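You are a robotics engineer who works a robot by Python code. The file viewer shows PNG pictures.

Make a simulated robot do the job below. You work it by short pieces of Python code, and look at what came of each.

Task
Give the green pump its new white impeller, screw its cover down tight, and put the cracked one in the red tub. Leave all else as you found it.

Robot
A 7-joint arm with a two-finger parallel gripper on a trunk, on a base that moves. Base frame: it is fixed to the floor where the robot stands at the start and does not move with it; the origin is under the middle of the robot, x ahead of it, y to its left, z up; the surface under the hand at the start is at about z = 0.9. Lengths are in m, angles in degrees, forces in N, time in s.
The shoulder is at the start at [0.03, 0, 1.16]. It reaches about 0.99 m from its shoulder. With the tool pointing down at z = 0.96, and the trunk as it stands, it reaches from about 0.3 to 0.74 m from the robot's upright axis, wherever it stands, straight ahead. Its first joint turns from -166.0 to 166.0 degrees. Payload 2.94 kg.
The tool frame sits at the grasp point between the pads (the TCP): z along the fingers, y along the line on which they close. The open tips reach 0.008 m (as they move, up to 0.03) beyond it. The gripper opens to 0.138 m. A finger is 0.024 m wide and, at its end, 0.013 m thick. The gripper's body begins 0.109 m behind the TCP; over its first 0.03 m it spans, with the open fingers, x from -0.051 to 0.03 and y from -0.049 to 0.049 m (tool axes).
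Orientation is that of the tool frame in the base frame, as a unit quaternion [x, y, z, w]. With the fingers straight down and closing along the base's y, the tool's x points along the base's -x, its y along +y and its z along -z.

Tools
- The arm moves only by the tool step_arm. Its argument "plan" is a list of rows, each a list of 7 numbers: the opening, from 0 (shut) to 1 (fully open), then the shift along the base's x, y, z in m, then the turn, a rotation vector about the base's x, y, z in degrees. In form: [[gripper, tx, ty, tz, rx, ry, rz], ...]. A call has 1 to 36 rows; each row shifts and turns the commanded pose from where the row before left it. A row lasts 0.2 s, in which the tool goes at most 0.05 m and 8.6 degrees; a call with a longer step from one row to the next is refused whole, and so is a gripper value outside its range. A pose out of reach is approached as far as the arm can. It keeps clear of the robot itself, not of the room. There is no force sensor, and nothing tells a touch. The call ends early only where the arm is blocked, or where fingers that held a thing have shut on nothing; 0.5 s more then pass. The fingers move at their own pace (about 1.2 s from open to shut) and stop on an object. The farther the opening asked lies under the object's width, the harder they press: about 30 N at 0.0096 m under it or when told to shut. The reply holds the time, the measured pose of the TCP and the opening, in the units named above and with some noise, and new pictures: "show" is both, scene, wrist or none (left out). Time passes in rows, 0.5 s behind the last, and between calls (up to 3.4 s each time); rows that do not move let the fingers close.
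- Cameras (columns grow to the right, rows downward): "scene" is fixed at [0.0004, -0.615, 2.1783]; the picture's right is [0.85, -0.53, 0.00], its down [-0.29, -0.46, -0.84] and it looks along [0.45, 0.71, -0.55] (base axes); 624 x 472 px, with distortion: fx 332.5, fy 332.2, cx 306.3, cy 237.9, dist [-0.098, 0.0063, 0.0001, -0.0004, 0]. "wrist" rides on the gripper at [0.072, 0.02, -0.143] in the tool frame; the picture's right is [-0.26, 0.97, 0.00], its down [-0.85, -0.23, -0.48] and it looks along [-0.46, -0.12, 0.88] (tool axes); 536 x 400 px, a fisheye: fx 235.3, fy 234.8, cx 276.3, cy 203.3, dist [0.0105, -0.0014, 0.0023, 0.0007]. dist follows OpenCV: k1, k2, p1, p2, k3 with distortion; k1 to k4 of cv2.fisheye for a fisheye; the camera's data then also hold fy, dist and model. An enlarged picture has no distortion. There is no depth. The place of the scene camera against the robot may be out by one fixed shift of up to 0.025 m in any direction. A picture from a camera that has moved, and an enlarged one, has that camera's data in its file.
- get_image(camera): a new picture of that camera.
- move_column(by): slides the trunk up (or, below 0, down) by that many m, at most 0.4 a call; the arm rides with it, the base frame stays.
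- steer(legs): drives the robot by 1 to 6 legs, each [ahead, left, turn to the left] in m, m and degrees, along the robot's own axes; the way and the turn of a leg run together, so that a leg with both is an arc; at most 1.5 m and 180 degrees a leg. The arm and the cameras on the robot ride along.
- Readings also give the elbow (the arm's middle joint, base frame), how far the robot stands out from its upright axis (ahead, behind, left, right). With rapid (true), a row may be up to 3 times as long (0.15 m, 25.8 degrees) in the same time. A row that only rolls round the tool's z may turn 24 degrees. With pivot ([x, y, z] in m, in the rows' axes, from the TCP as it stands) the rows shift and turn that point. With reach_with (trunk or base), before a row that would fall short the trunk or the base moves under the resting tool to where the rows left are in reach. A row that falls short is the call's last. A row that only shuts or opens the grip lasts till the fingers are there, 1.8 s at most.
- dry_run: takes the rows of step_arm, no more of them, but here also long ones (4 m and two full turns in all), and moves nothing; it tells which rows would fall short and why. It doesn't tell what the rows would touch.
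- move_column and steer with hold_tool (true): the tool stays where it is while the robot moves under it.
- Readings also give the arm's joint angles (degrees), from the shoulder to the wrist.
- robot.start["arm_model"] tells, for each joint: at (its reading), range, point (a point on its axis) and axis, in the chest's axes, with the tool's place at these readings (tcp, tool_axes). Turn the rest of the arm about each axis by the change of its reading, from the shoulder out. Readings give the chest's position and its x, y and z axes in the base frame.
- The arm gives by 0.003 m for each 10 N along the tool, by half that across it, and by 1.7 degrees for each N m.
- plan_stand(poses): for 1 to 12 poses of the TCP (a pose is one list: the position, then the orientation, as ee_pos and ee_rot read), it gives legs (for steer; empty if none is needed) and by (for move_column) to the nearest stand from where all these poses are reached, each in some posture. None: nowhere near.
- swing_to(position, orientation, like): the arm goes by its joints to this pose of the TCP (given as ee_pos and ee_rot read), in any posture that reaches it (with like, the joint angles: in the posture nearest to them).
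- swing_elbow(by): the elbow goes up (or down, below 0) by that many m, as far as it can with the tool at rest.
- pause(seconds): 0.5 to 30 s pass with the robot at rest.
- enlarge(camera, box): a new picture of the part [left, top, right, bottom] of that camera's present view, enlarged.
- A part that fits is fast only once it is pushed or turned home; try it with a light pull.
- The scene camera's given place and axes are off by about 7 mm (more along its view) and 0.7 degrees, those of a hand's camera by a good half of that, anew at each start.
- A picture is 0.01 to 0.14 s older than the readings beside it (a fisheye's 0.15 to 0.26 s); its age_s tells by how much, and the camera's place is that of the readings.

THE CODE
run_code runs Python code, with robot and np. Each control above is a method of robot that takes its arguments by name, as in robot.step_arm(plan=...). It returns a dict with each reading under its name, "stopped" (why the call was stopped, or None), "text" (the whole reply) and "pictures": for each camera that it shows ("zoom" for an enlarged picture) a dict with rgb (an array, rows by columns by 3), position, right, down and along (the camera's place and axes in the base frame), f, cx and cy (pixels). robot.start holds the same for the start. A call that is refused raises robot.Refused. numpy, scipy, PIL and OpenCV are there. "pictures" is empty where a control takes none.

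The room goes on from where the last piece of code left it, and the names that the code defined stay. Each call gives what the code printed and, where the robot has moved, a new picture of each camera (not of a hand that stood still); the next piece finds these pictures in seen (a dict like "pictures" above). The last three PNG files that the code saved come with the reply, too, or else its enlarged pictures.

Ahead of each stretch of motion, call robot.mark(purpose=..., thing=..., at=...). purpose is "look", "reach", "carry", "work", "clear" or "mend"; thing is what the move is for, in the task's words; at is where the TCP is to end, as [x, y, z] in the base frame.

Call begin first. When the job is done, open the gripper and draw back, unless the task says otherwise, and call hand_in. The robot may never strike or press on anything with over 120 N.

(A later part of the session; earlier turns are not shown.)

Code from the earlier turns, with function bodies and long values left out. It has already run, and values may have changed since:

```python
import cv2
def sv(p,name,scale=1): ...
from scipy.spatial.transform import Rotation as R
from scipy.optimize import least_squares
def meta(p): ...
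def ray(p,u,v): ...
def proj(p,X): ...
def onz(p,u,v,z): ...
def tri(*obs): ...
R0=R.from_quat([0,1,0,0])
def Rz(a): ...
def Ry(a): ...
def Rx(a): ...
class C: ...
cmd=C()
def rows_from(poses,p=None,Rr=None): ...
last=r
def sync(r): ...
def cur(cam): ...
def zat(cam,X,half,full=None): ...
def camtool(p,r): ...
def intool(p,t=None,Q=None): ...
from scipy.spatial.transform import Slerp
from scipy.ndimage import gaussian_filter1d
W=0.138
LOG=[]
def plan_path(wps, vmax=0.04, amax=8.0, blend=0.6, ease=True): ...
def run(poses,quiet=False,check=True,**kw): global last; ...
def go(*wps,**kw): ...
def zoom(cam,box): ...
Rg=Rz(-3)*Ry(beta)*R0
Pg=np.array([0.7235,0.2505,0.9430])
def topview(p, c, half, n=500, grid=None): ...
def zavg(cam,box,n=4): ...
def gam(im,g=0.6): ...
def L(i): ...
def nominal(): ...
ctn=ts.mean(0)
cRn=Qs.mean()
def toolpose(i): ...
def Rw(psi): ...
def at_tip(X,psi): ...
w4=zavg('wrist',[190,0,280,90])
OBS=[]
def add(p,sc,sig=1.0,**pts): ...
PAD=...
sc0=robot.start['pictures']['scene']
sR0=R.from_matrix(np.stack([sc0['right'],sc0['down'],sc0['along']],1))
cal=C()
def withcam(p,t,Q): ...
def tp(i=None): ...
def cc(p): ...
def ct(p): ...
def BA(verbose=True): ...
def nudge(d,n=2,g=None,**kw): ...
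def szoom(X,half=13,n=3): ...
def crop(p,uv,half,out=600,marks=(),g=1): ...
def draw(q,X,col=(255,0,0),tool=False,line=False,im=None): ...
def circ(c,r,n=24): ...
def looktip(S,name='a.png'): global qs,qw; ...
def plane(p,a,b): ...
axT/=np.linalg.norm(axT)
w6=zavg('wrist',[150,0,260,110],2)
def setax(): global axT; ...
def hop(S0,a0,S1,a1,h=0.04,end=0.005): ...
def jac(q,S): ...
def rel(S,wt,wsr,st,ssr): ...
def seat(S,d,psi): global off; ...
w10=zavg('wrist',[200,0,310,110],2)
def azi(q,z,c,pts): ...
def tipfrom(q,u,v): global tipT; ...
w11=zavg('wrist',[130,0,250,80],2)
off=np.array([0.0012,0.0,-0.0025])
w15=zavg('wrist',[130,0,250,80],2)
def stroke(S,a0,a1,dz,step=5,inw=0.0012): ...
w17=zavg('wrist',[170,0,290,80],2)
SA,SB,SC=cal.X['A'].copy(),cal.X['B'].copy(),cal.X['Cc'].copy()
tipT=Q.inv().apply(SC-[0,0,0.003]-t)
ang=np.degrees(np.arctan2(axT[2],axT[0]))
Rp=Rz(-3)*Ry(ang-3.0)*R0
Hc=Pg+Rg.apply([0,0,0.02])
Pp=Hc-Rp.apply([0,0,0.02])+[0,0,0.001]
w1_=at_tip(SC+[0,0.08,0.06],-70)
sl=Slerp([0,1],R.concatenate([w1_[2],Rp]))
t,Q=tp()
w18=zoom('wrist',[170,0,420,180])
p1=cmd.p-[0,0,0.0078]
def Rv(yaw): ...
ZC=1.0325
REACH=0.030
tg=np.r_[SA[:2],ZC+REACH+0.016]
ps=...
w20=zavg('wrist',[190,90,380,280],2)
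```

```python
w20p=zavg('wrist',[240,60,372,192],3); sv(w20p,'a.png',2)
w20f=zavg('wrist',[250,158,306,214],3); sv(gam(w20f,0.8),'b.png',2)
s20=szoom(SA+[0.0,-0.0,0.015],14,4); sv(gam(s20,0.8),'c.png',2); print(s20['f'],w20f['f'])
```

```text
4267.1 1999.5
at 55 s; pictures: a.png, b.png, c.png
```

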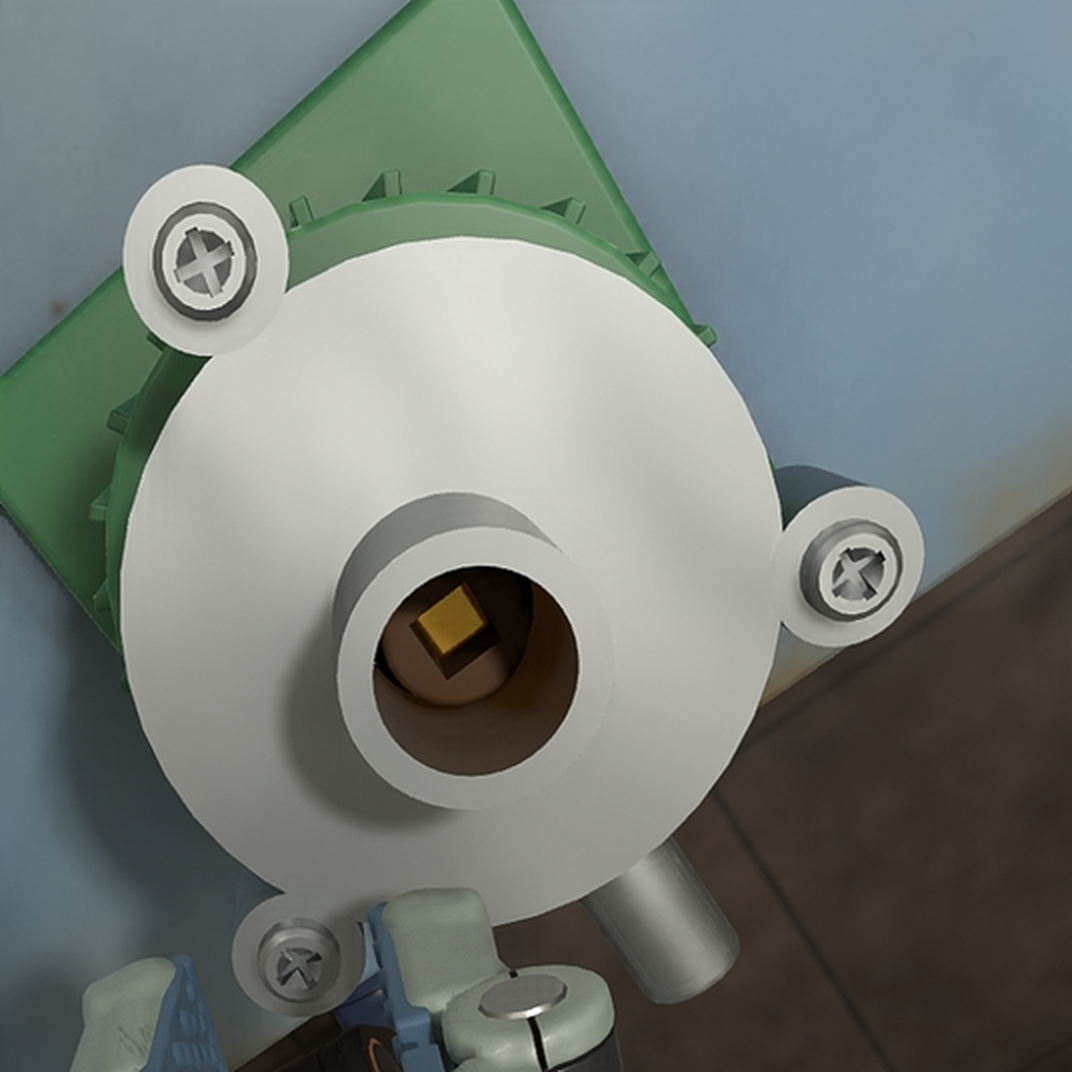

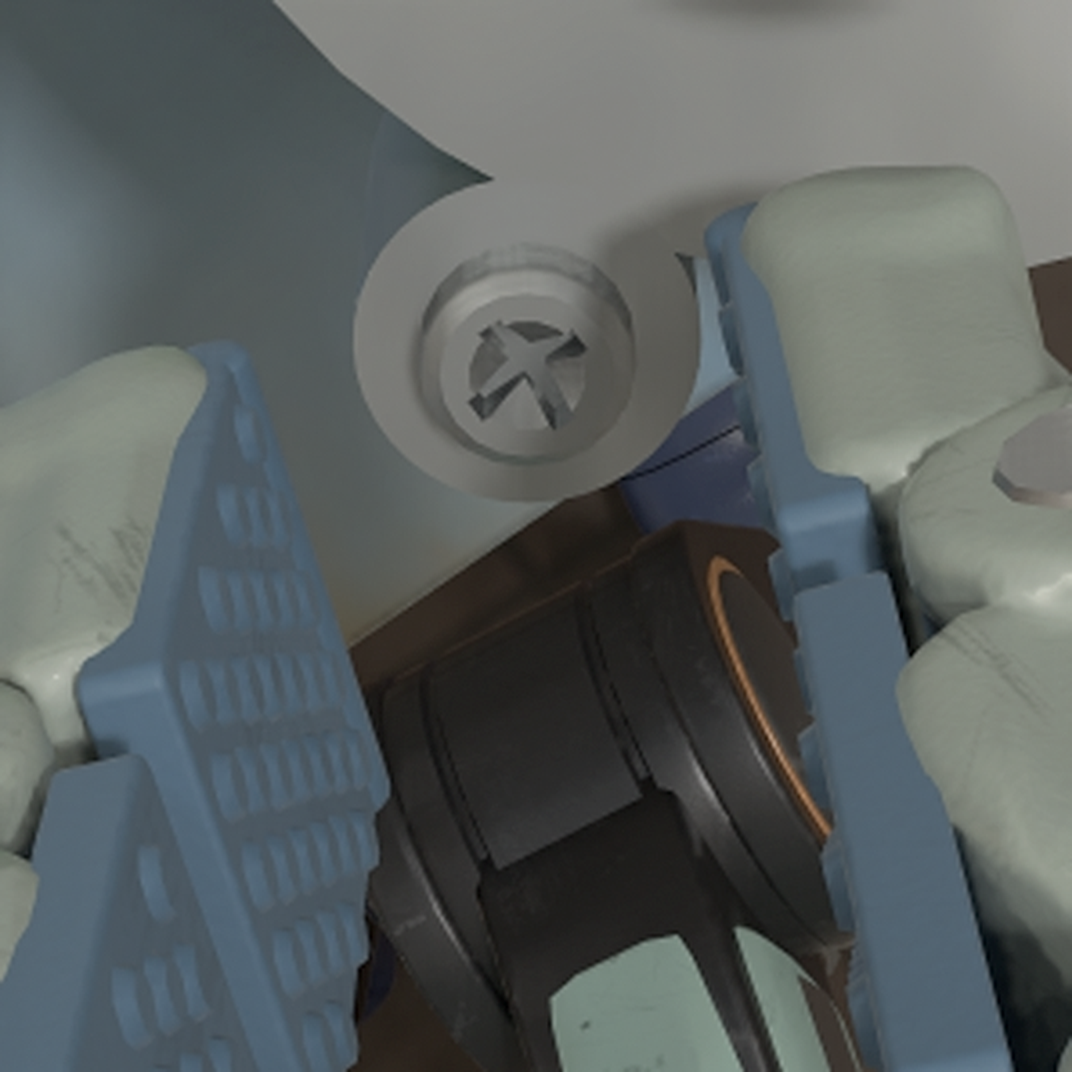

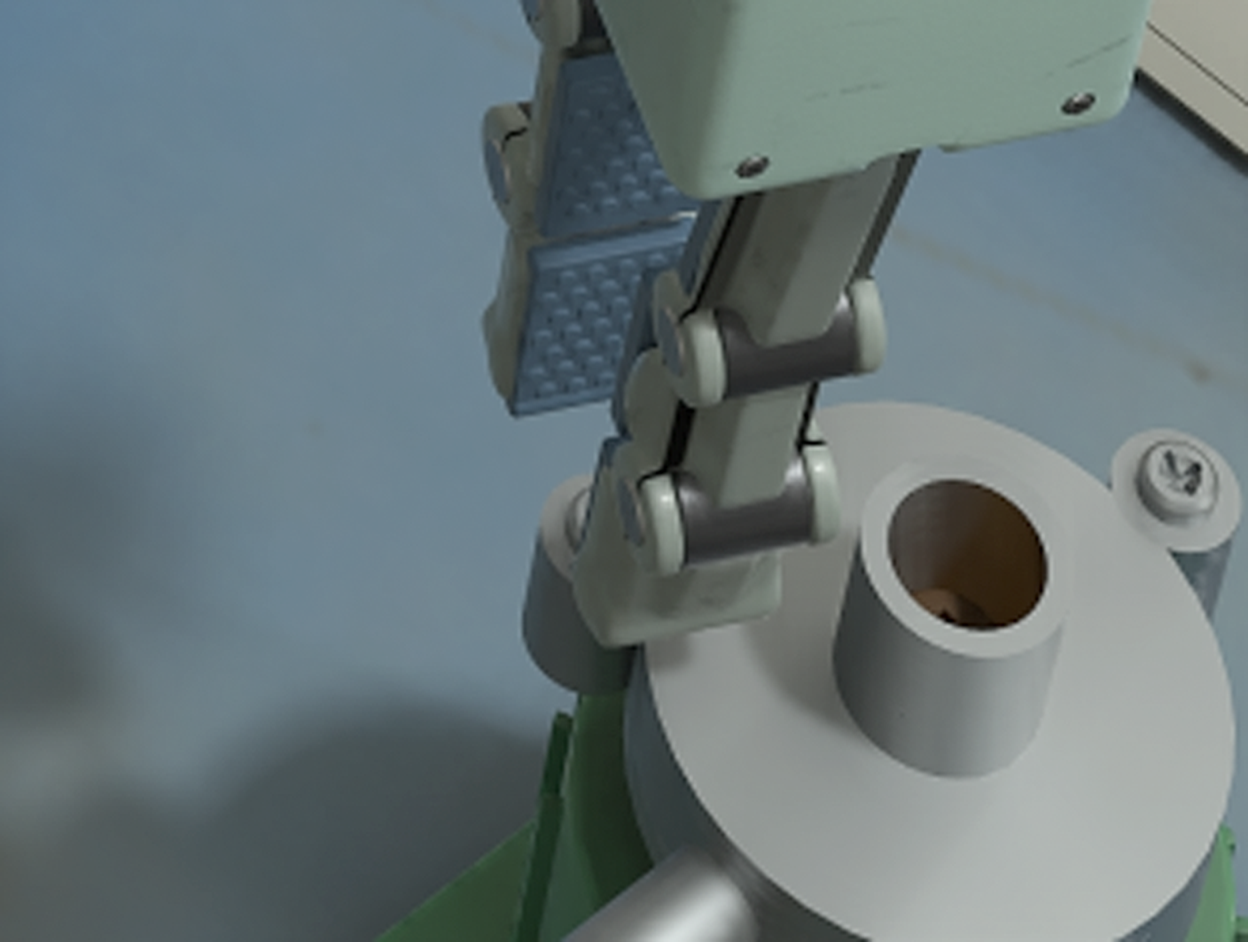

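```python
# pixel convention check between two enlargements of the same view
def warp_to(src,dst):
    s=dst['f']/src['f']; M=np.array([[s,0,dst['cx']-s*src['cx']],[0,s,dst['cy']-s*src['cy']]]); return cv2.warpAffine(src['rgb'],M,dst['rgb'].shape[1::-1],flags=cv2.INTER_CUBIC)
g=lambda im:cv2.cvtColor(im,cv2.COLOR_RGB2GRAY).astype(np.float32)
Wm=np.eye(2,3,dtype=np.float32); _,Wm=cv2.findTransformECC(g(w20f['rgb']),g(warp_to(w20,w20f)),Wm,cv2.MOTION_TRANSLATION); print(Wm,w20f['f']/w20['f'])
add(w20p,2,0.5,Cc=(203.5,262),B=(858,574),pipe=(476,671)); add(w20f,2,1,A=(528,375),T_pad=(391,803)); add(s20,2,1,T_pad=(512,417))
cal.X['T_pad']=np.array([-0.012,-0.011,0.03])
PAD+=[(w20f,244/2,342/2,1,-1,0.022),(w20f,391/2,803/2,-1,-1,0.022),(w20f,702/2,218/2,1,1,0.022)]
import inspect
def extra(X):
    A,B,Cc,P=X['A'],X['B'],X['Cc'],X['pipe']; n=np.linalg.norm; m=(A+B+Cc)/3
    return np.r_[A[2]-B[2],A[2]-Cc[2],n(A-B)-n(A-Cc),n(A-B)-n(B-Cc),(P-m)[:2],X['h1'][2]-X['h2'][2],X['h1'][2]-X['h3'][2],X['l1'][2]-X['l2'][2],X['l1'][2]-X['l3'][2],X['l1'][2]-X['l4'][2]]/0.00015
def BA(verbose=True):
    names=sorted({o[0] for o in OBS}); views=sorted({o[1]['log'] for o in OBS if (o[1]['cam']=='wrist')!=o[0].startswith('T_')},key=str)
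    X0={n:(cal.X[n] if n in cal.X else tri(*[(cc(o[1]),o[2],o[3]) for o in OBS if o[0]==n])[0]) for n in names}
    P0={v:toolpose(v) for v in views}; ws_=sorted({q[5] for q in PAD})
    def unpack(x):
        c_t=ctn+x[0:3]*1e-3; c_R=R.from_rotvec(x[3:6]*1e-3)*cRn; s_p=sc0['position']+x[6:9]*1e-3; s_R=R.from_rotvec(x[9:12]*1e-3)*sR0
        i=12; P={}
        for v in views: P[v]=(P0[v][0]+x[i:i+3]*1e-3,R.from_rotvec(x[i+3:i+6]*1e-3)*P0[v][1]); i+=6
        X={}
        for n in names: X[n]=X0[n]+x[i:i+3]*1e-3; i+=3
        return c_t,c_R,s_p,s_R,P,X,dict(zip(ws_,0.02+x[i:]*1e-3))
    def res(x,det=False):
        c_t,c_R,s_p,s_R,P,X,zz=unpack(x); cM=c_R.as_matrix(); sM=s_R.as_matrix(); PM={v:(a,b.as_matrix()) for v,(a,b) in P.items()}; o_=[]
        for n,p,u,v,sig in OBS:
            Y=X[n]
            if p['cam']=='wrist':
                if not n.startswith('T_'): a,b=PM[p['log']]; Y=(Y-a)@b
                c=(Y-c_t)@cM
            else:
                if n.startswith('T_'): a,b=PM[p['log']]; Y=b@Y+a
                c=(Y-s_p)@sM
            o_+=[(p['cx']+p['f']*c[0]/c[2]-u)/sig,(p['cy']+p['f']*c[1]/c[2]-v)/sig]
            if det and np.hypot(*o_[-2:])>2.5: print('  big',n,p['cam'],p.get('log'),np.round(o_[-2:],1))
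        for p,u,v,sx,sy,w in PAD:
            c=(np.array([sx*0.012,sy*w/2,zz[w]])-c_t)@cM; sg=2.5*p['f']/1000
            o_+=[(p['cx']+p['f']*c[0]/c[2]-u)/sg,(p['cy']+p['f']*c[1]/c[2]-v)/sg]
            if det and np.hypot(*o_[-2:])>2: print('  pad',sx,sy,w,np.round(o_[-2:],1))
        pr=np.r_[x[0:3]/4,x[3:6]/7,x[6:9]/15,x[9:12]/12,x[12:12+6*len(views)]/np.tile([.6,.6,.6,1.2,1.2,1.2],len(views)),(zz[0.1382]-0.008)/0.0007]
        return np.r_[o_,pr,extra(X)]
    s=least_squares(res,np.zeros(12+6*len(views)+3*len(names)+len(ws_)),loss='soft_l1',f_scale=2)
    cal.ct,cal.cR,cal.sp,cal.sR,P,cal.X,cal.zz=unpack(s.x); cal.pose.update(P)
    res(s.x,True)
    if verbose:
        sd=np.sqrt(np.diag(np.linalg.pinv(s.jac.T@s.jac)))
        print('cost',round(s.cost,1),'n',len(s.fun)-len(s.x)); print('cam',cal.ct,s.x[:6].round(1),sd[:6].round(1)); print('scene',s.x[6:12].round(1)); print(cal.zz)
        for j,v in enumerate(views): print(v,s.x[12+6*j:18+6*j].round(1))
        for j,n in enumerate(names): print(n,cal.X[n],sd[12+6*len(views)+3*j:][:3].round(1))
BA()
t,Q=tp(); print(Q.inv().apply(cal.X['A']-t), t-cmd.p)
```

```text
[[ 1.      0.     -0.5707]
 [ 0.      1.     -0.6462]] 3.4725599166377217
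  big B wrist 2 [1.9 2.3]
  big B wrist 6 [-0.9 -2.5]
  big Cc wrist 6 [-5.6  0.8]
  big B wrist 10 [ 0.6 -4.6]
  big pipe wrist 10 [-2.8  1.6]
  big A wrist 10 [0.5 2.9]
  big T_pad scene 20 [-2.4 -8.4]
cost 143.1 n 199
cam [ 0.0736  0.0184 -0.1405] [ 0.  -0.   1.2  4.7 -4.5 -1. ] [0.4 0.3 0.4 1.4 1.7 1. ]
scene [ -2.   11.5 -22.8  -3.   -4.    3.6]
{0.022: np.float64(0.027929938432069326), 0.0605: np.float64(0.02791343917410314), 0.1382: np.float64(0.0077098501354432684)}
0 [-1.4  0.6 -0.3 -0.3 -0.1  0.2]
1 [ 0.5 -0.7  0.1  0.3  0.2  0.1]
10 [ 0.9 -0.1 -0.   2.1 -0.5 -2. ]
11 [-0.6  0.   0.   0.2  0.1  0.2]
12 [ 0.3  0.7 -0.8  0.5 -0.2 -0. ]
13 [-0.3 -0.3  0.4 -0.3  0.2 -0. ]
15 [ 0.8  0.2 -0.1  0.2 -0.3  0.2]
16 [-0.9 -0.4 -0.  -0.2  0.5 -0.1]
17 [-0.6 -0.2 -0.8 -0.2  0.6 -0.2]
18 [ 0.  -0.2  0.  -0.2  0.  -0.1]
2 [ 0.6  1.   0.1 -0.3 -0.4  0.4]
20 [ 1.4  1.   0.5 -0.2 -0.4 16.6]
3 [-0.4 -0.9  1.1 -0.6  0.2 -0. ]
5 [-0.4 -0.4  0.1 -0.2  0.2 -0. ]
6 [-0.8 -0.3 -0.7  0.9  0.5 -2.2]
7 [ 0.1  0.3 -0.3  0.3 -0.   0. ]
8 [-0.4 -0.6  0.7 -0.4  0.2 -0. ]
9 [ 0.3 -0.   0.1 -0.  -0.2  0. ]
s0 [ 0.  -0.3  0.7  0.4 -0.2 -0.1]
s1 [ 0.8  0.9 -0.7  1.2 -0.4  0.4]
A [ 0.548  -0.1713  1.0353] [0.2 0.3 0.4]
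B [ 0.5522 -0.2505  1.0358] [0.2 0.3 0.5]
Cc [ 0.6188 -0.2075  1.0354] [0.3 0.3 0.5]
T_pad [-0.0121 -0.0108  0.0276] [0.5 0.2 1. ]
T_tip [ 0.1479 -0.0025  0.0893] [0.4 0.2 0.7]
c1 [0.5296 0.1938 0.9075] [0.6 0.5 0.8]
c2 [0.5453 0.4926 0.9079] [0.7 0.9 0.9]
h1 [0.6008 0.3227 0.9144] [0.6 0.5 0.8]
h2 [0.6026 0.3548 0.9144] [0.6 0.5 0.8]
h3 [0.6043 0.3868 0.9144] [0.6 0.6 0.8]
hub [0.6993 0.3388 0.934 ] [0.5 0.6 1.2]
l1 [0.5388 0.288  0.9089] [0.6 0.5 0.7]
l2 [0.5448 0.3982 0.9089] [0.6 0.6 0.7]
l3 [0.5608 0.397  0.9089] [0.6 0.6 0.7]
l4 [0.5548 0.2873 0.9089] [0.6 0.5 0.7]
pb1 [ 0.5115 -0.153   0.9039] [0.5 0.6 1. ]
pb2 [ 0.517  -0.271   0.9061] [0.5 0.7 1. ]
pipe [ 0.573  -0.2098  1.0598] [0.2 0.3 0.4]
tFR [ 0.5018 -0.3713  0.8984] [0.6 1.5 1.5]
tip0 [0.5539 0.2578 0.9144] [0.6 0.5 0.7]
[ 0.0007 -0.0006  0.044 ] [-0.001  -0.0004  0.0008]
at 55 s; pictures: none, as the robot has not moved
```

```python
def settle(s=0.5):
    global last
    r=robot.pause(seconds=s); last=r
    LOG.append(dict(p=cmd.p.copy(),R=cmd.R,g=cmd.g,r={a:b for a,b in r.items() if a!='pictures'},cam=meta(cur('wrist'))))
    e=np.array(r['ee_pos'])-cmd.p; er=(R.from_quat(r['ee_rot'])*cmd.R.inv()).as_rotvec(degrees=True)
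    print(f"t={r['time']} pos",np.array(r['ee_pos']),'err mm',np.round(e*1000,1),'rot err',np.round(er,2),'open',r['opening'],r['joint angles'])
print(w20p['age_s'],s20['age_s'])
settle()
w21p=zavg('wrist',[240,60,372,192],3); sv(w21p,'a.png',2)
w21f=zavg('wrist',[250,158,306,214],3); sv(gam(w21f,0.8),'b.png',2)
s21=szoom(SA+[0.0,-0.0,0.015],14,4); sv(gam(s21,0.8),'c.png',2); print(w21p['age_s'],s21['age_s'])
print(LOG[-2]['cam']['position'],LOG[-1]['cam']['position'])
```

```text
0.251 0.095
t=55.3 pos [ 0.5479 -0.1724  1.0785] err mm [-0.3 -1.1  0. ] rot err [ 0.04  0.23 -0.28] open 0.0212 [6.5, 28.6, -43.5, 94.1, 21.0, 66.0, 144.8]
0.227 0.105
[ 0.6067 -0.2162  1.2208] [ 0.6076 -0.2162  1.2208]
at 55 s; pictures: scene, wrist, a.png, b.png, c.png
```

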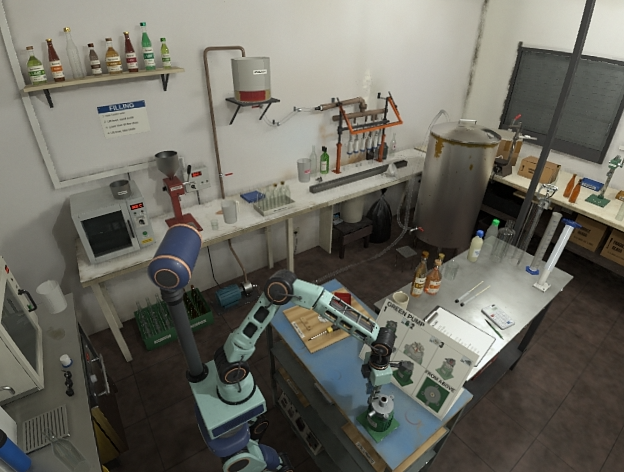

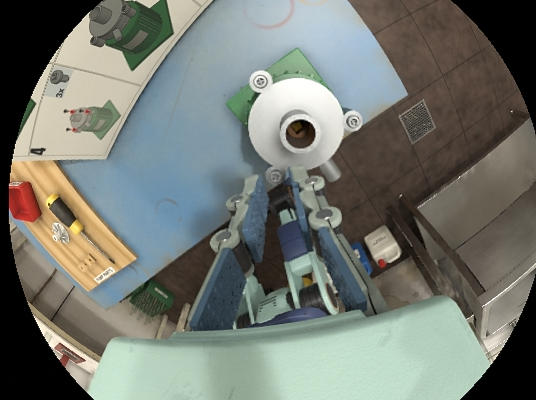

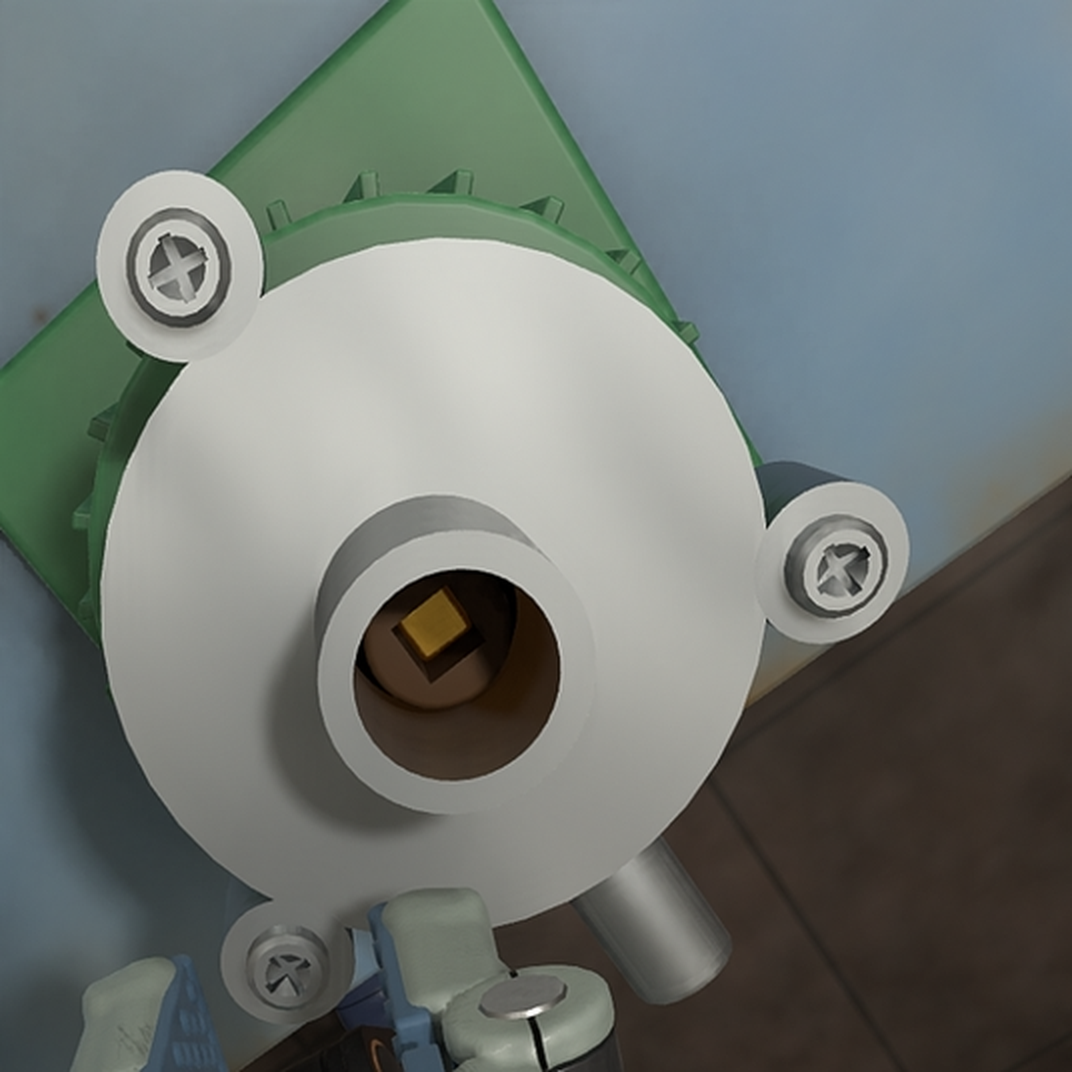

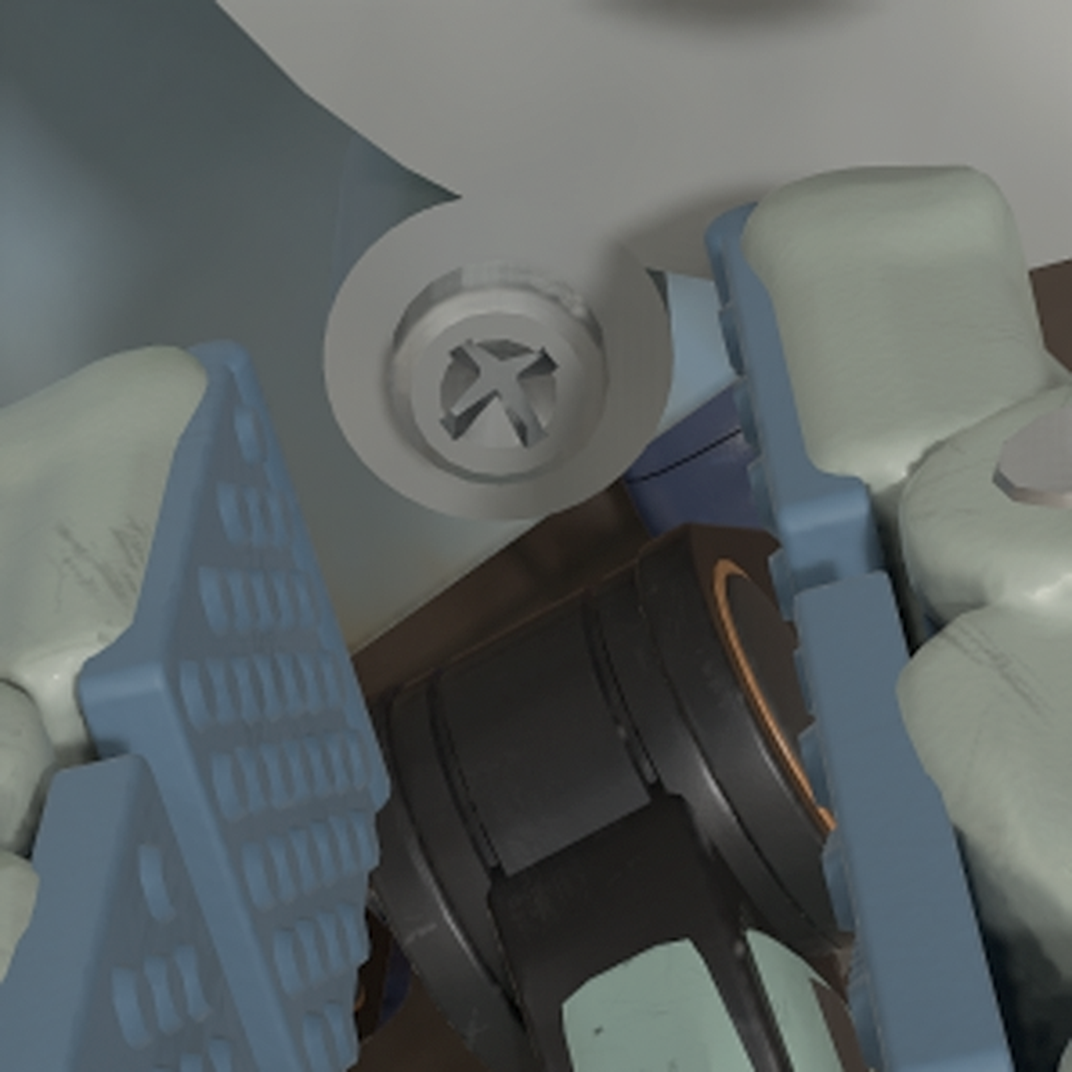

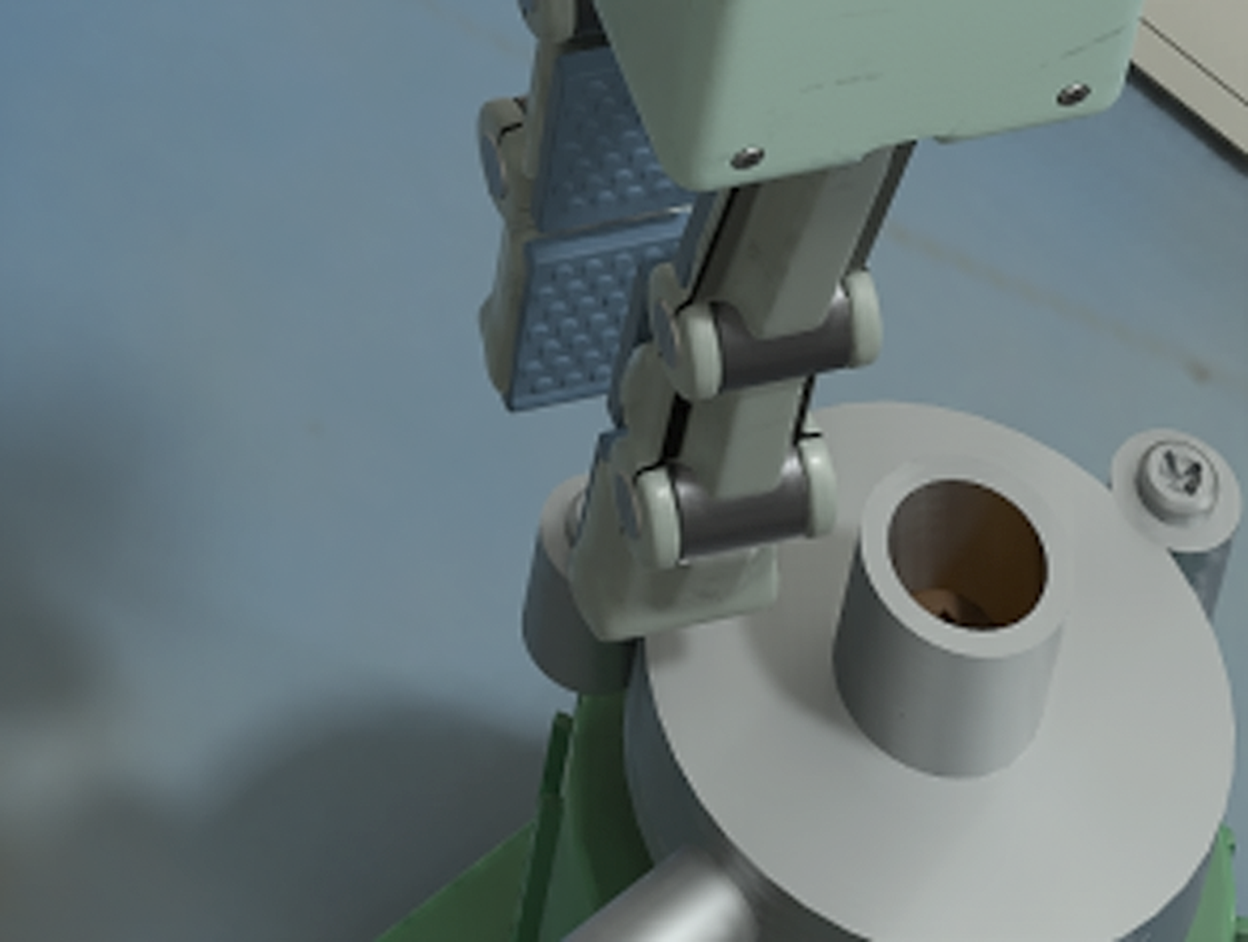

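```python
OBS[:]=[o for o in OBS if not(o[0]=='T_pad' and o[1] is s20)]
add(w21p,2,0.5,Cc=(177.5,268),B=(843,570),pipe=(457,675)); add(w21f,2,1,A=(498,393)); add(s21,2,1,T_pad=(508,412))
SETTLED={'s0',1,21}
def BA(verbose=True):
    names=sorted({o[0] for o in OBS}); views=sorted({o[1]['log'] for o in OBS if (o[1]['cam']=='wrist')!=o[0].startswith('T_')},key=str)
    X0={n:(cal.X[n] if n in cal.X else tri(*[(cc(o[1]),o[2],o[3]) for o in OBS if o[0]==n])[0]) for n in names}
    P0={v:toolpose(v) for v in views}; ws_=sorted({q[5] for q in PAD})
    sg_=np.concatenate([[.6,.6,.6,1.5,1.5,1.5] if v in SETTLED else [1.5,1.5,1.5,3,3,8] for v in views])
    def unpack(x):
        c_t=ctn+x[0:3]*1e-3; c_R=R.from_rotvec(x[3:6]*1e-3)*cRn; s_p=sc0['position']+x[6:9]*1e-3; s_R=R.from_rotvec(x[9:12]*1e-3)*sR0
        i=12; P={}
        for v in views: P[v]=(P0[v][0]+x[i:i+3]*1e-3,R.from_rotvec(x[i+3:i+6]*1e-3)*P0[v][1]); i+=6
        X={}
        for n in names: X[n]=X0[n]+x[i:i+3]*1e-3; i+=3
        return c_t,c_R,s_p,s_R,P,X,dict(zip(ws_,0.02+x[i:]*1e-3))
    def res(x,det=False):
        c_t,c_R,s_p,s_R,P,X,zz=unpack(x); cM=c_R.as_matrix(); sM=s_R.as_matrix(); PM={v:(a,b.as_matrix()) for v,(a,b) in P.items()}; o_=[]
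        for n,p,u,v,sig in OBS:
            Y=X[n]
            if p['cam']=='wrist':
                if not n.startswith('T_'): a,b=PM[p['log']]; Y=(Y-a)@b
                c=(Y-c_t)@cM
            else:
                if n.startswith('T_'): a,b=PM[p['log']]; Y=b@Y+a
                c=(Y-s_p)@sM
            o_+=[(p['cx']+p['f']*c[0]/c[2]-u)/sig,(p['cy']+p['f']*c[1]/c[2]-v)/sig]
            if det and np.hypot(*o_[-2:])>2.5: print('  big',n,p['cam'],p.get('log'),np.round(o_[-2:],1))
        for p,u,v,sx,sy,w in PAD:
            c=(np.array([sx*0.012,sy*w/2,zz[w]])-c_t)@cM; sg=2.5*p['f']/1000
            o_+=[(p['cx']+p['f']*c[0]/c[2]-u)/sg,(p['cy']+p['f']*c[1]/c[2]-v)/sg]
            if det and np.hypot(*o_[-2:])>2: print('  pad',sx,sy,w,np.round(o_[-2:],1))
        pr=np.r_[x[0:3]/4,x[3:6]/7,x[6:9]/15,x[9:12]/12,x[12:12+6*len(views)]/sg_,(zz[0.1382]-0.008)/0.0007]
        return np.r_[o_,pr,extra(X)]
    s=least_squares(res,np.zeros(12+6*len(views)+3*len(names)+len(ws_)),loss='soft_l1',f_scale=2)
    cal.ct,cal.cR,cal.sp,cal.sR,P,cal.X,cal.zz=unpack(s.x); cal.pose.update(P)
    res(s.x,True)
    if verbose:
        sd=np.sqrt(np.diag(np.linalg.pinv(s.jac.T@s.jac)))
        print('cost',round(s.cost,1),'n',len(s.fun)-len(s.x)); print('cam',cal.ct,s.x[:6].round(1),sd[:6].round(1)); print('scene',s.x[6:12].round(1)); print(cal.zz)
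        for j,v in enumerate(views):
            if v in SETTLED: print(v,s.x[12+6*j:18+6*j].round(1))
        for j,n in enumerate(names): print(n,cal.X[n],sd[12+6*len(views)+3*j:][:3].round(1))
BA()
t,Q=tp(); print(Q.inv().apply(cal.X['A']-t), t-cmd.p)
_settle=settle
def settle(s=0.5): _settle(s); SETTLED.add(len(LOG)-1)
```

```text
cost 48.9 n 207
cam [ 0.0737  0.0184 -0.1408] [ 0.1 -0.1  0.9  3.9 -4.  -0.9] [0.4 0.3 0.5 1.6 1.8 1.3]
scene [ -3.    9.  -24.4  -1.2  -4.9   4.1]
{0.022: np.float64(0.028036739354877577), 0.0605: np.float64(0.027991268086502423), 0.1382: np.float64(0.007624515454046209)}
1 [ 0.2 -0.4  0.   0.3  0.1  0.3]
21 [ 0.5 -0.1 -0.5 -0.2 -0.1  0.9]
s0 [-0.  -0.2  0.7  0.2 -0.3 -0.3]
A [ 0.5479 -0.1711  1.0352] [0.3 0.4 0.6]
B [ 0.5518 -0.2507  1.0352] [0.4 0.5 0.6]
Cc [ 0.6189 -0.2075  1.0352] [0.4 0.4 0.6]
T_pad [-0.0125 -0.0109  0.0283] [0.4 0.2 0.7]
T_tip [ 0.1483 -0.0024  0.0898] [0.5 0.3 1. ]
c1 [0.5293 0.1943 0.9078] [0.6 0.6 0.9]
c2 [0.5451 0.4928 0.9083] [0.8 1.1 1.1]
h1 [0.6006 0.323  0.9148] [0.6 0.6 0.9]
h2 [0.6023 0.3551 0.9148] [0.7 0.7 0.9]
h3 [0.604  0.3871 0.9148] [0.7 0.8 0.9]
hub [0.699  0.339  0.9346] [0.6 0.8 1.4]
l1 [0.5386 0.2883 0.9093] [0.7 0.6 0.8]
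l2 [0.5446 0.3985 0.9093] [0.7 0.8 0.9]
l3 [0.5606 0.3974 0.9093] [0.7 0.8 0.9]
l4 [0.5545 0.2876 0.9093] [0.6 0.6 0.8]
pb1 [ 0.5113 -0.1529  0.9036] [0.6 0.7 1.1]
pb2 [ 0.5167 -0.2709  0.9058] [0.6 0.8 1.1]
pipe [ 0.5729 -0.2098  1.0596] [0.3 0.4 0.6]
tFR [ 0.5014 -0.371   0.8983] [0.7 1.6 1.7]
tip0 [0.5536 0.2583 0.9146] [0.6 0.6 0.9]
[ 0.0006 -0.0021  0.0433] [-0.0015 -0.0015 -0.    ]
at 55 s; pictures: none, as the robot has not moved
```

```python
from scipy.ndimage import map_coordinates
SA,SB,SC=cal.X['A'].copy(),cal.X['B'].copy(),cal.X['Cc'].copy(); PC=cal.X['pipe'].copy(); ZC=SA[2]-0.0037
c=cc(w21p)
print('cover r',[round(1000*np.linalg.norm((onz(c,u/2,v/2,ZC)-PC)[:2]),2) for u,v in [(450,238),(102,620),(650,868),(740,435)]])
print('ear r',[round(1000*np.linalg.norm((onz(c,u/2,v/2,ZC)-SC)[:2]),2) for u,v in [(178,170),(97,268),(263,268),(178,362)]])
print('pipe r',[round(1000*np.linalg.norm((onz(c,u/2,v/2,PC[2])-PC)[:2]),2) for u,v in [(457,569),(354,675),(560,675),(457,780),(318,675)]])
print('head r',[round(1000*np.linalg.norm((onz(c,u/2,v/2,ZC+.002)-SC)[:2]),2) for u,v in [(178,208),(126,268),(230,268),(178,327)]])
def edgepts(p,cam,c,r,n,rng,pol=0):
    a=np.linspace(0,2*np.pi,n,endpoint=False); D=np.stack([np.cos(a),np.sin(a),0*a],1); X=np.array(c)+r*D
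    uv=proj(cam,X); T=proj(cam,X+1e-5*np.cross([0,0,1],D))-uv; N=np.stack([T[:,1],-T[:,0]],1); N/=np.linalg.norm(N,axis=1)[:,None]
    N*=np.sign(((proj(cam,X+1e-5*D)-uv)*N).sum(1))[:,None]
    s=np.arange(-rng,rng+.01,0.25); S=uv[:,None]+s[None,:,None]*N[:,None]; H,Wd=p['rgb'].shape[:2]
    ok=(S[...,0].min(1)>1)&(S[...,0].max(1)<Wd-2)&(S[...,1].min(1)>1)&(S[...,1].max(1)<H-2)
    I=np.stack([map_coordinates(p['rgb'][...,k_].astype(float),[S[...,1],S[...,0]],order=1) for k_ in range(3)],-1)
    G=gaussian_filter1d(I,3,axis=1,order=1)*4
    G=np.linalg.norm(G,axis=2)/1.7 if pol==0 else pol*G.mean(2)
    j=G.argmax(1); m=G.max(1); ok&=(m>6)&(j>0)&(j<len(s)-1)
    return X[ok],(uv+s[j][:,None]*N)[ok],N[ok]
def fitpose(views,circles,name=None,rngs=(2.5,1.2,0.6)):
    # corrects the present tool pose so that the known circles match the wrist pictures
    t0,Q0=toolpose(len(LOG)-1); x=np.zeros(6)
    def camx(p,x): Q=R.from_rotvec(x[3:]*1e-3)*Q0; return withcam(p,t0+x[:3]*1e-3+Q.apply(cal.ct),Q*cal.cR)
    for mm in rngs:
        E=[]
        for p in views:
            cam=camx(p,x); e=[edgepts(p,cam,c,r,n,max(2,mm*1e-3*p['f']/np.linalg.norm(np.array(c)-cam['position'])),pol) for c,r,n,pol in circles]
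            E.append([np.concatenate(z_) for z_ in zip(*e)])
        def er(x): return np.concatenate([((proj(camx(p,x),X)-U)*N).sum(1) for p,(X,U,N) in zip(views,E)])
        fs=max(0.5,mm*0.8)
        def res(x): e=er(x); return np.r_[np.sign(e)*np.sqrt(np.log1p((e/fs)**2)),x[:3]/2,x[3:]/1.2]
        x=least_squares(res,x).x
    e=er(x); print('fit d',x.round(2),'inliers',int((abs(e)<1).sum()),'/',len(e),'rms',round(float(np.sqrt(np.mean(e[abs(e)<1]**2))),2))
    cal.pose[len(LOG)-1]=(t0+x[:3]*1e-3,R.from_rotvec(x[3:]*1e-3)*Q0)
    if name:
        ims=[]
        for p in views:
            q=crop(p,(267.5,267.5),268,800)
            for c,r,n,pol in circles: draw(q,circ(c,r,n//2),(255,0,0))
            ims.append(q['rgb'])
        sv(np.hstack(ims),name)
    return cal.pose[len(LOG)-1]
def wzoom(X,rad,n=2):
    f=cur('wrist'); f['log']=len(LOG)-1; uv=proj(cc(f),circ(X,rad)); lo=uv.min(0); hi=uv.max(0)
    return zavg('wrist',[max(lo[0],0),max(lo[1],0),min(hi[0],536),min(hi[1],400)],n)
REACH=0.0283
t,Q=tp(); d=Q.apply(Q.inv().apply(SA-t)-[0,0,REACH-0.0037+0.0008]); print(d)
run([(0.018/W,cmd.p+d*[1,1,0.55],cmd.R),(0.018/W,cmd.p+d*[1,1,0.88],cmd.R),(0.018/W,cmd.p+d,cmd.R)]); settle()
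```

```text
cover r [np.float64(38.86), np.float64(38.81), np.float64(41.36), np.float64(38.65)]
ear r [np.float64(8.76), np.float64(8.69), np.float64(8.86), np.float64(8.88)]
pipe r [np.float64(10.14), np.float64(10.31), np.float64(10.52), np.float64(10.77), np.float64(13.96)]
head r [np.float64(5.33), np.float64(5.44), np.float64(5.44), np.float64(5.49)]
[ 0.0012  0.0017 -0.0179]
t=56.1 n=3 pos [ 0.551  -0.1709  1.0612] err mm [ 1.5 -1.3  0.6] rot err [-0.09  0.13 -0.28] open 0.0178 J [6.6, 30.0, -42.9, 95.2, 22.1, 63.7, 144.5] 
t=56.6 pos [ 0.551  -0.1709  1.0611] err mm [ 1.5 -1.3  0.5] rot err [-0.19  0.27 -0.28] open 0.0178 [6.6, 29.9, -42.9, 95.2, 22.0, 63.7, 144.5]
at 57 s; pictures: scene, wrist
```

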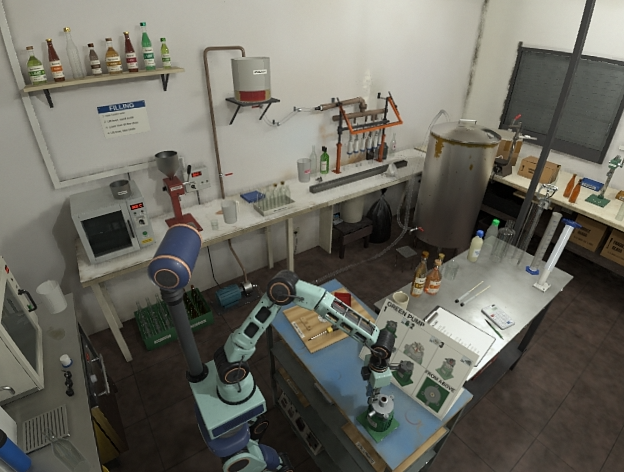

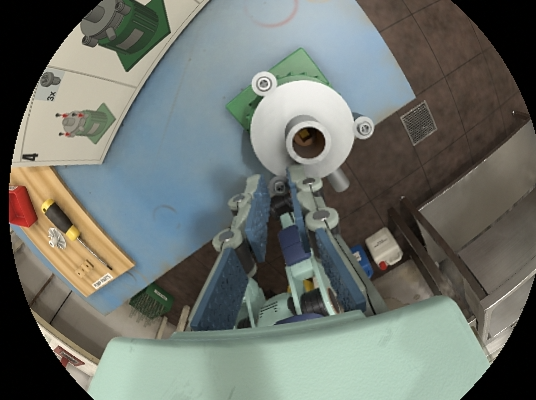

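```python
def fitcirc(views,cs,z0,r0,n=120,pol=0,rngs=(1.5,0.7,0.4)):
    x=np.array([z0,r0])*1e3
    for mm in rngs:
        E=[]
        for p in views:
            cam=cc(p)
            for c in cs:
                c3=np.r_[c[:2],x[0]*1e-3]; X,U,N=edgepts(p,cam,c3,x[1]*1e-3,n,max(2,mm*1e-3*p['f']/np.linalg.norm(c3-cam['position'])*1.3),pol)
                if len(X): E.append((cam,c,(X-c3)/(x[1]*1e-3),U,N))
        def er(x): return np.concatenate([((proj(cam,np.r_[c[:2],x[0]*1e-3]+D*x[1]*1e-3)-U)*N).sum(1) for cam,c,D,U,N in E])
        x=least_squares(er,x,loss='cauchy',f_scale=0.7).x
    e=er(x); print('z,r mm',x.round(2),int((abs(e)<1).sum()),len(e)); return x*1e-3
V=[w4,w6,w10,w11,w15,w17,w20p,w21p]
zc_,rc_=fitcirc(V,[PC],1.031,0.039); ze_,re_=fitcirc(V,[SA,SB,SC],1.031,0.0088,40); zp_,rp_=fitcirc(V,[PC],PC[2],0.0105,60,1)
ZC=zc_; print(SA[2]-ZC)
COV=[(np.r_[PC[:2],zc_],rc_,120,0),(np.r_[PC[:2],zp_],rp_,50,1)]+[(np.r_[S[:2],zc_],re_,36,0) for S in (SA,SB,SC)]
def locate(S,model=None,name='a.png'):
    p=wzoom(np.r_[PC[:2],ZC+0.005],0.058)
    t,Q=fitpose([p],model or COV,name)
    print('S in tool mm',(Q.inv().apply(np.r_[S[:2],ZC]-t)*1000).round(2),'gap',round((t[2]-REACH-ZC)*1000,2),'world offset of tips',((t+Q.apply([0,0,REACH])-S)[:2]*1000).round(2),'act-cmd',((t-cmd.p)*1000).round(1))
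    return t,Q
locate(SA)
def fz(name='b.png'):
    global wf
    wf=zavg('wrist',[252,160,306,214],2); sv(gam(wf,0.7),name,1.5)
fz(); sv(gam(szoom(SA+[0,0,0.005],14,3),0.8),'c.png',1.5)
```

```text
z,r mm [1031.04   38.97] 518 621
z,r mm [1031.11    8.82] 525 570
z,r mm [1060.19   10.4 ] 413 480
0.0041499047070046036
fit d [ 0.18  0.16 -0.89  1.83  2.14  1.42] inliers 226 / 228 rms 0.21
S in tool mm [-2.19  0.66 29.97] gap 1.66 world offset of tips [ 2.29 -0.14] act-cmd [ 0.8 -1.6  0.4]
at 57 s; pictures: a.png, b.png, c.png
```

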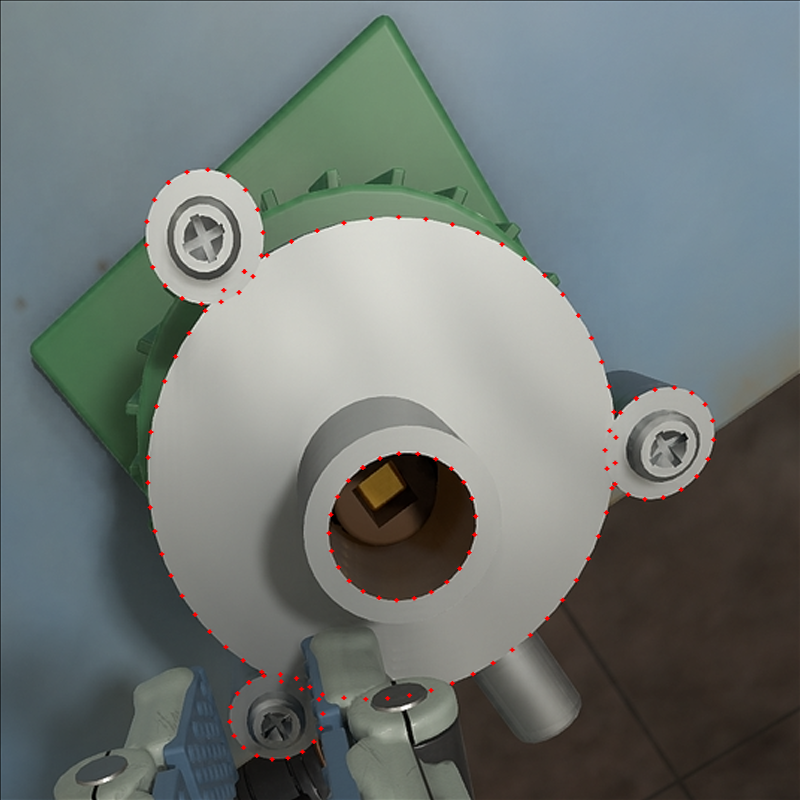

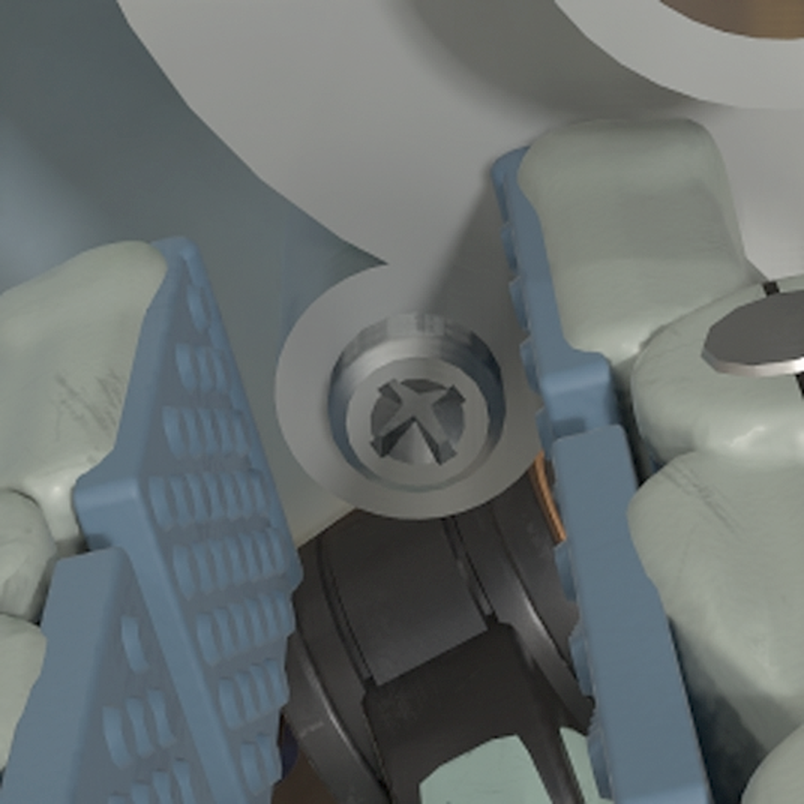

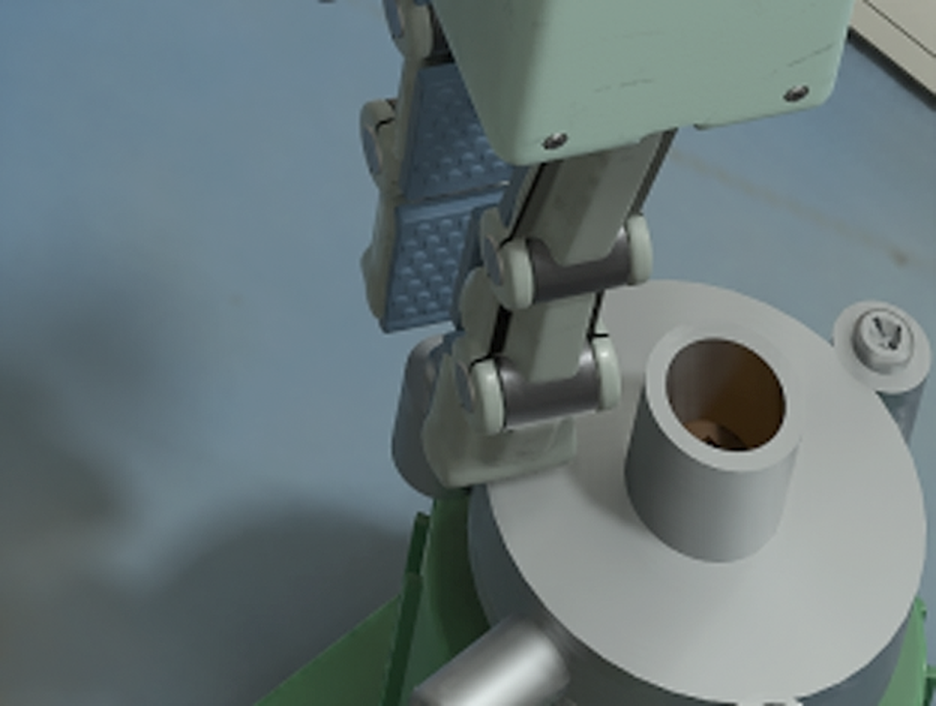

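```python
cmd.yaw=-200
def roll(y0,y1,g,p,step=22):
    n=int(np.ceil(abs(y1-y0)/step)); return [(g,np.array(p),Rv(y0+(y1-y0)*(i+1)/n)) for i in range(n)]
p=cmd.p+[-0.0019,0.0002,-0.0005]
robot.mark(purpose='work',thing='cover screw',at=p.tolist())
run([(0.018/W,p,cmd.R),(0,p,cmd.R)]+roll(-200,-80,0,p,20)); settle()
locate(SA); fz(); sv(gam(szoom(SA+[0,0,0.005],14,3),0.8),'c.png',1.5)
```

```text
t=59.0 n=8 pos [ 0.5486 -0.1701  1.0603] err mm [ 1.  -0.7  0.2] rot err [-0.15 -0.18  0.14] open 0.0105 J [24.4, 24.6, -18.2, 96.1, 8.5, 60.5, 34.5] 
t=59.5 pos [ 0.5486 -0.17    1.0603] err mm [ 1.  -0.6  0.2] rot err [-0.4  -0.12  0.14] open 0.0105 [24.3, 24.6, -18.2, 96.1, 8.4, 60.5, 34.5]
fit d [-0.62  0.28 -0.24 -0.04  0.03  1.67] inliers 131 / 142 rms 0.27
S in tool mm [-0.62 -0.24 29.54] gap 1.23 world offset of tips [0.12 0.66] act-cmd [ 0.4 -0.9  0.4]
at 59 s; pictures: scene, wrist, a.png, b.png, c.png
```

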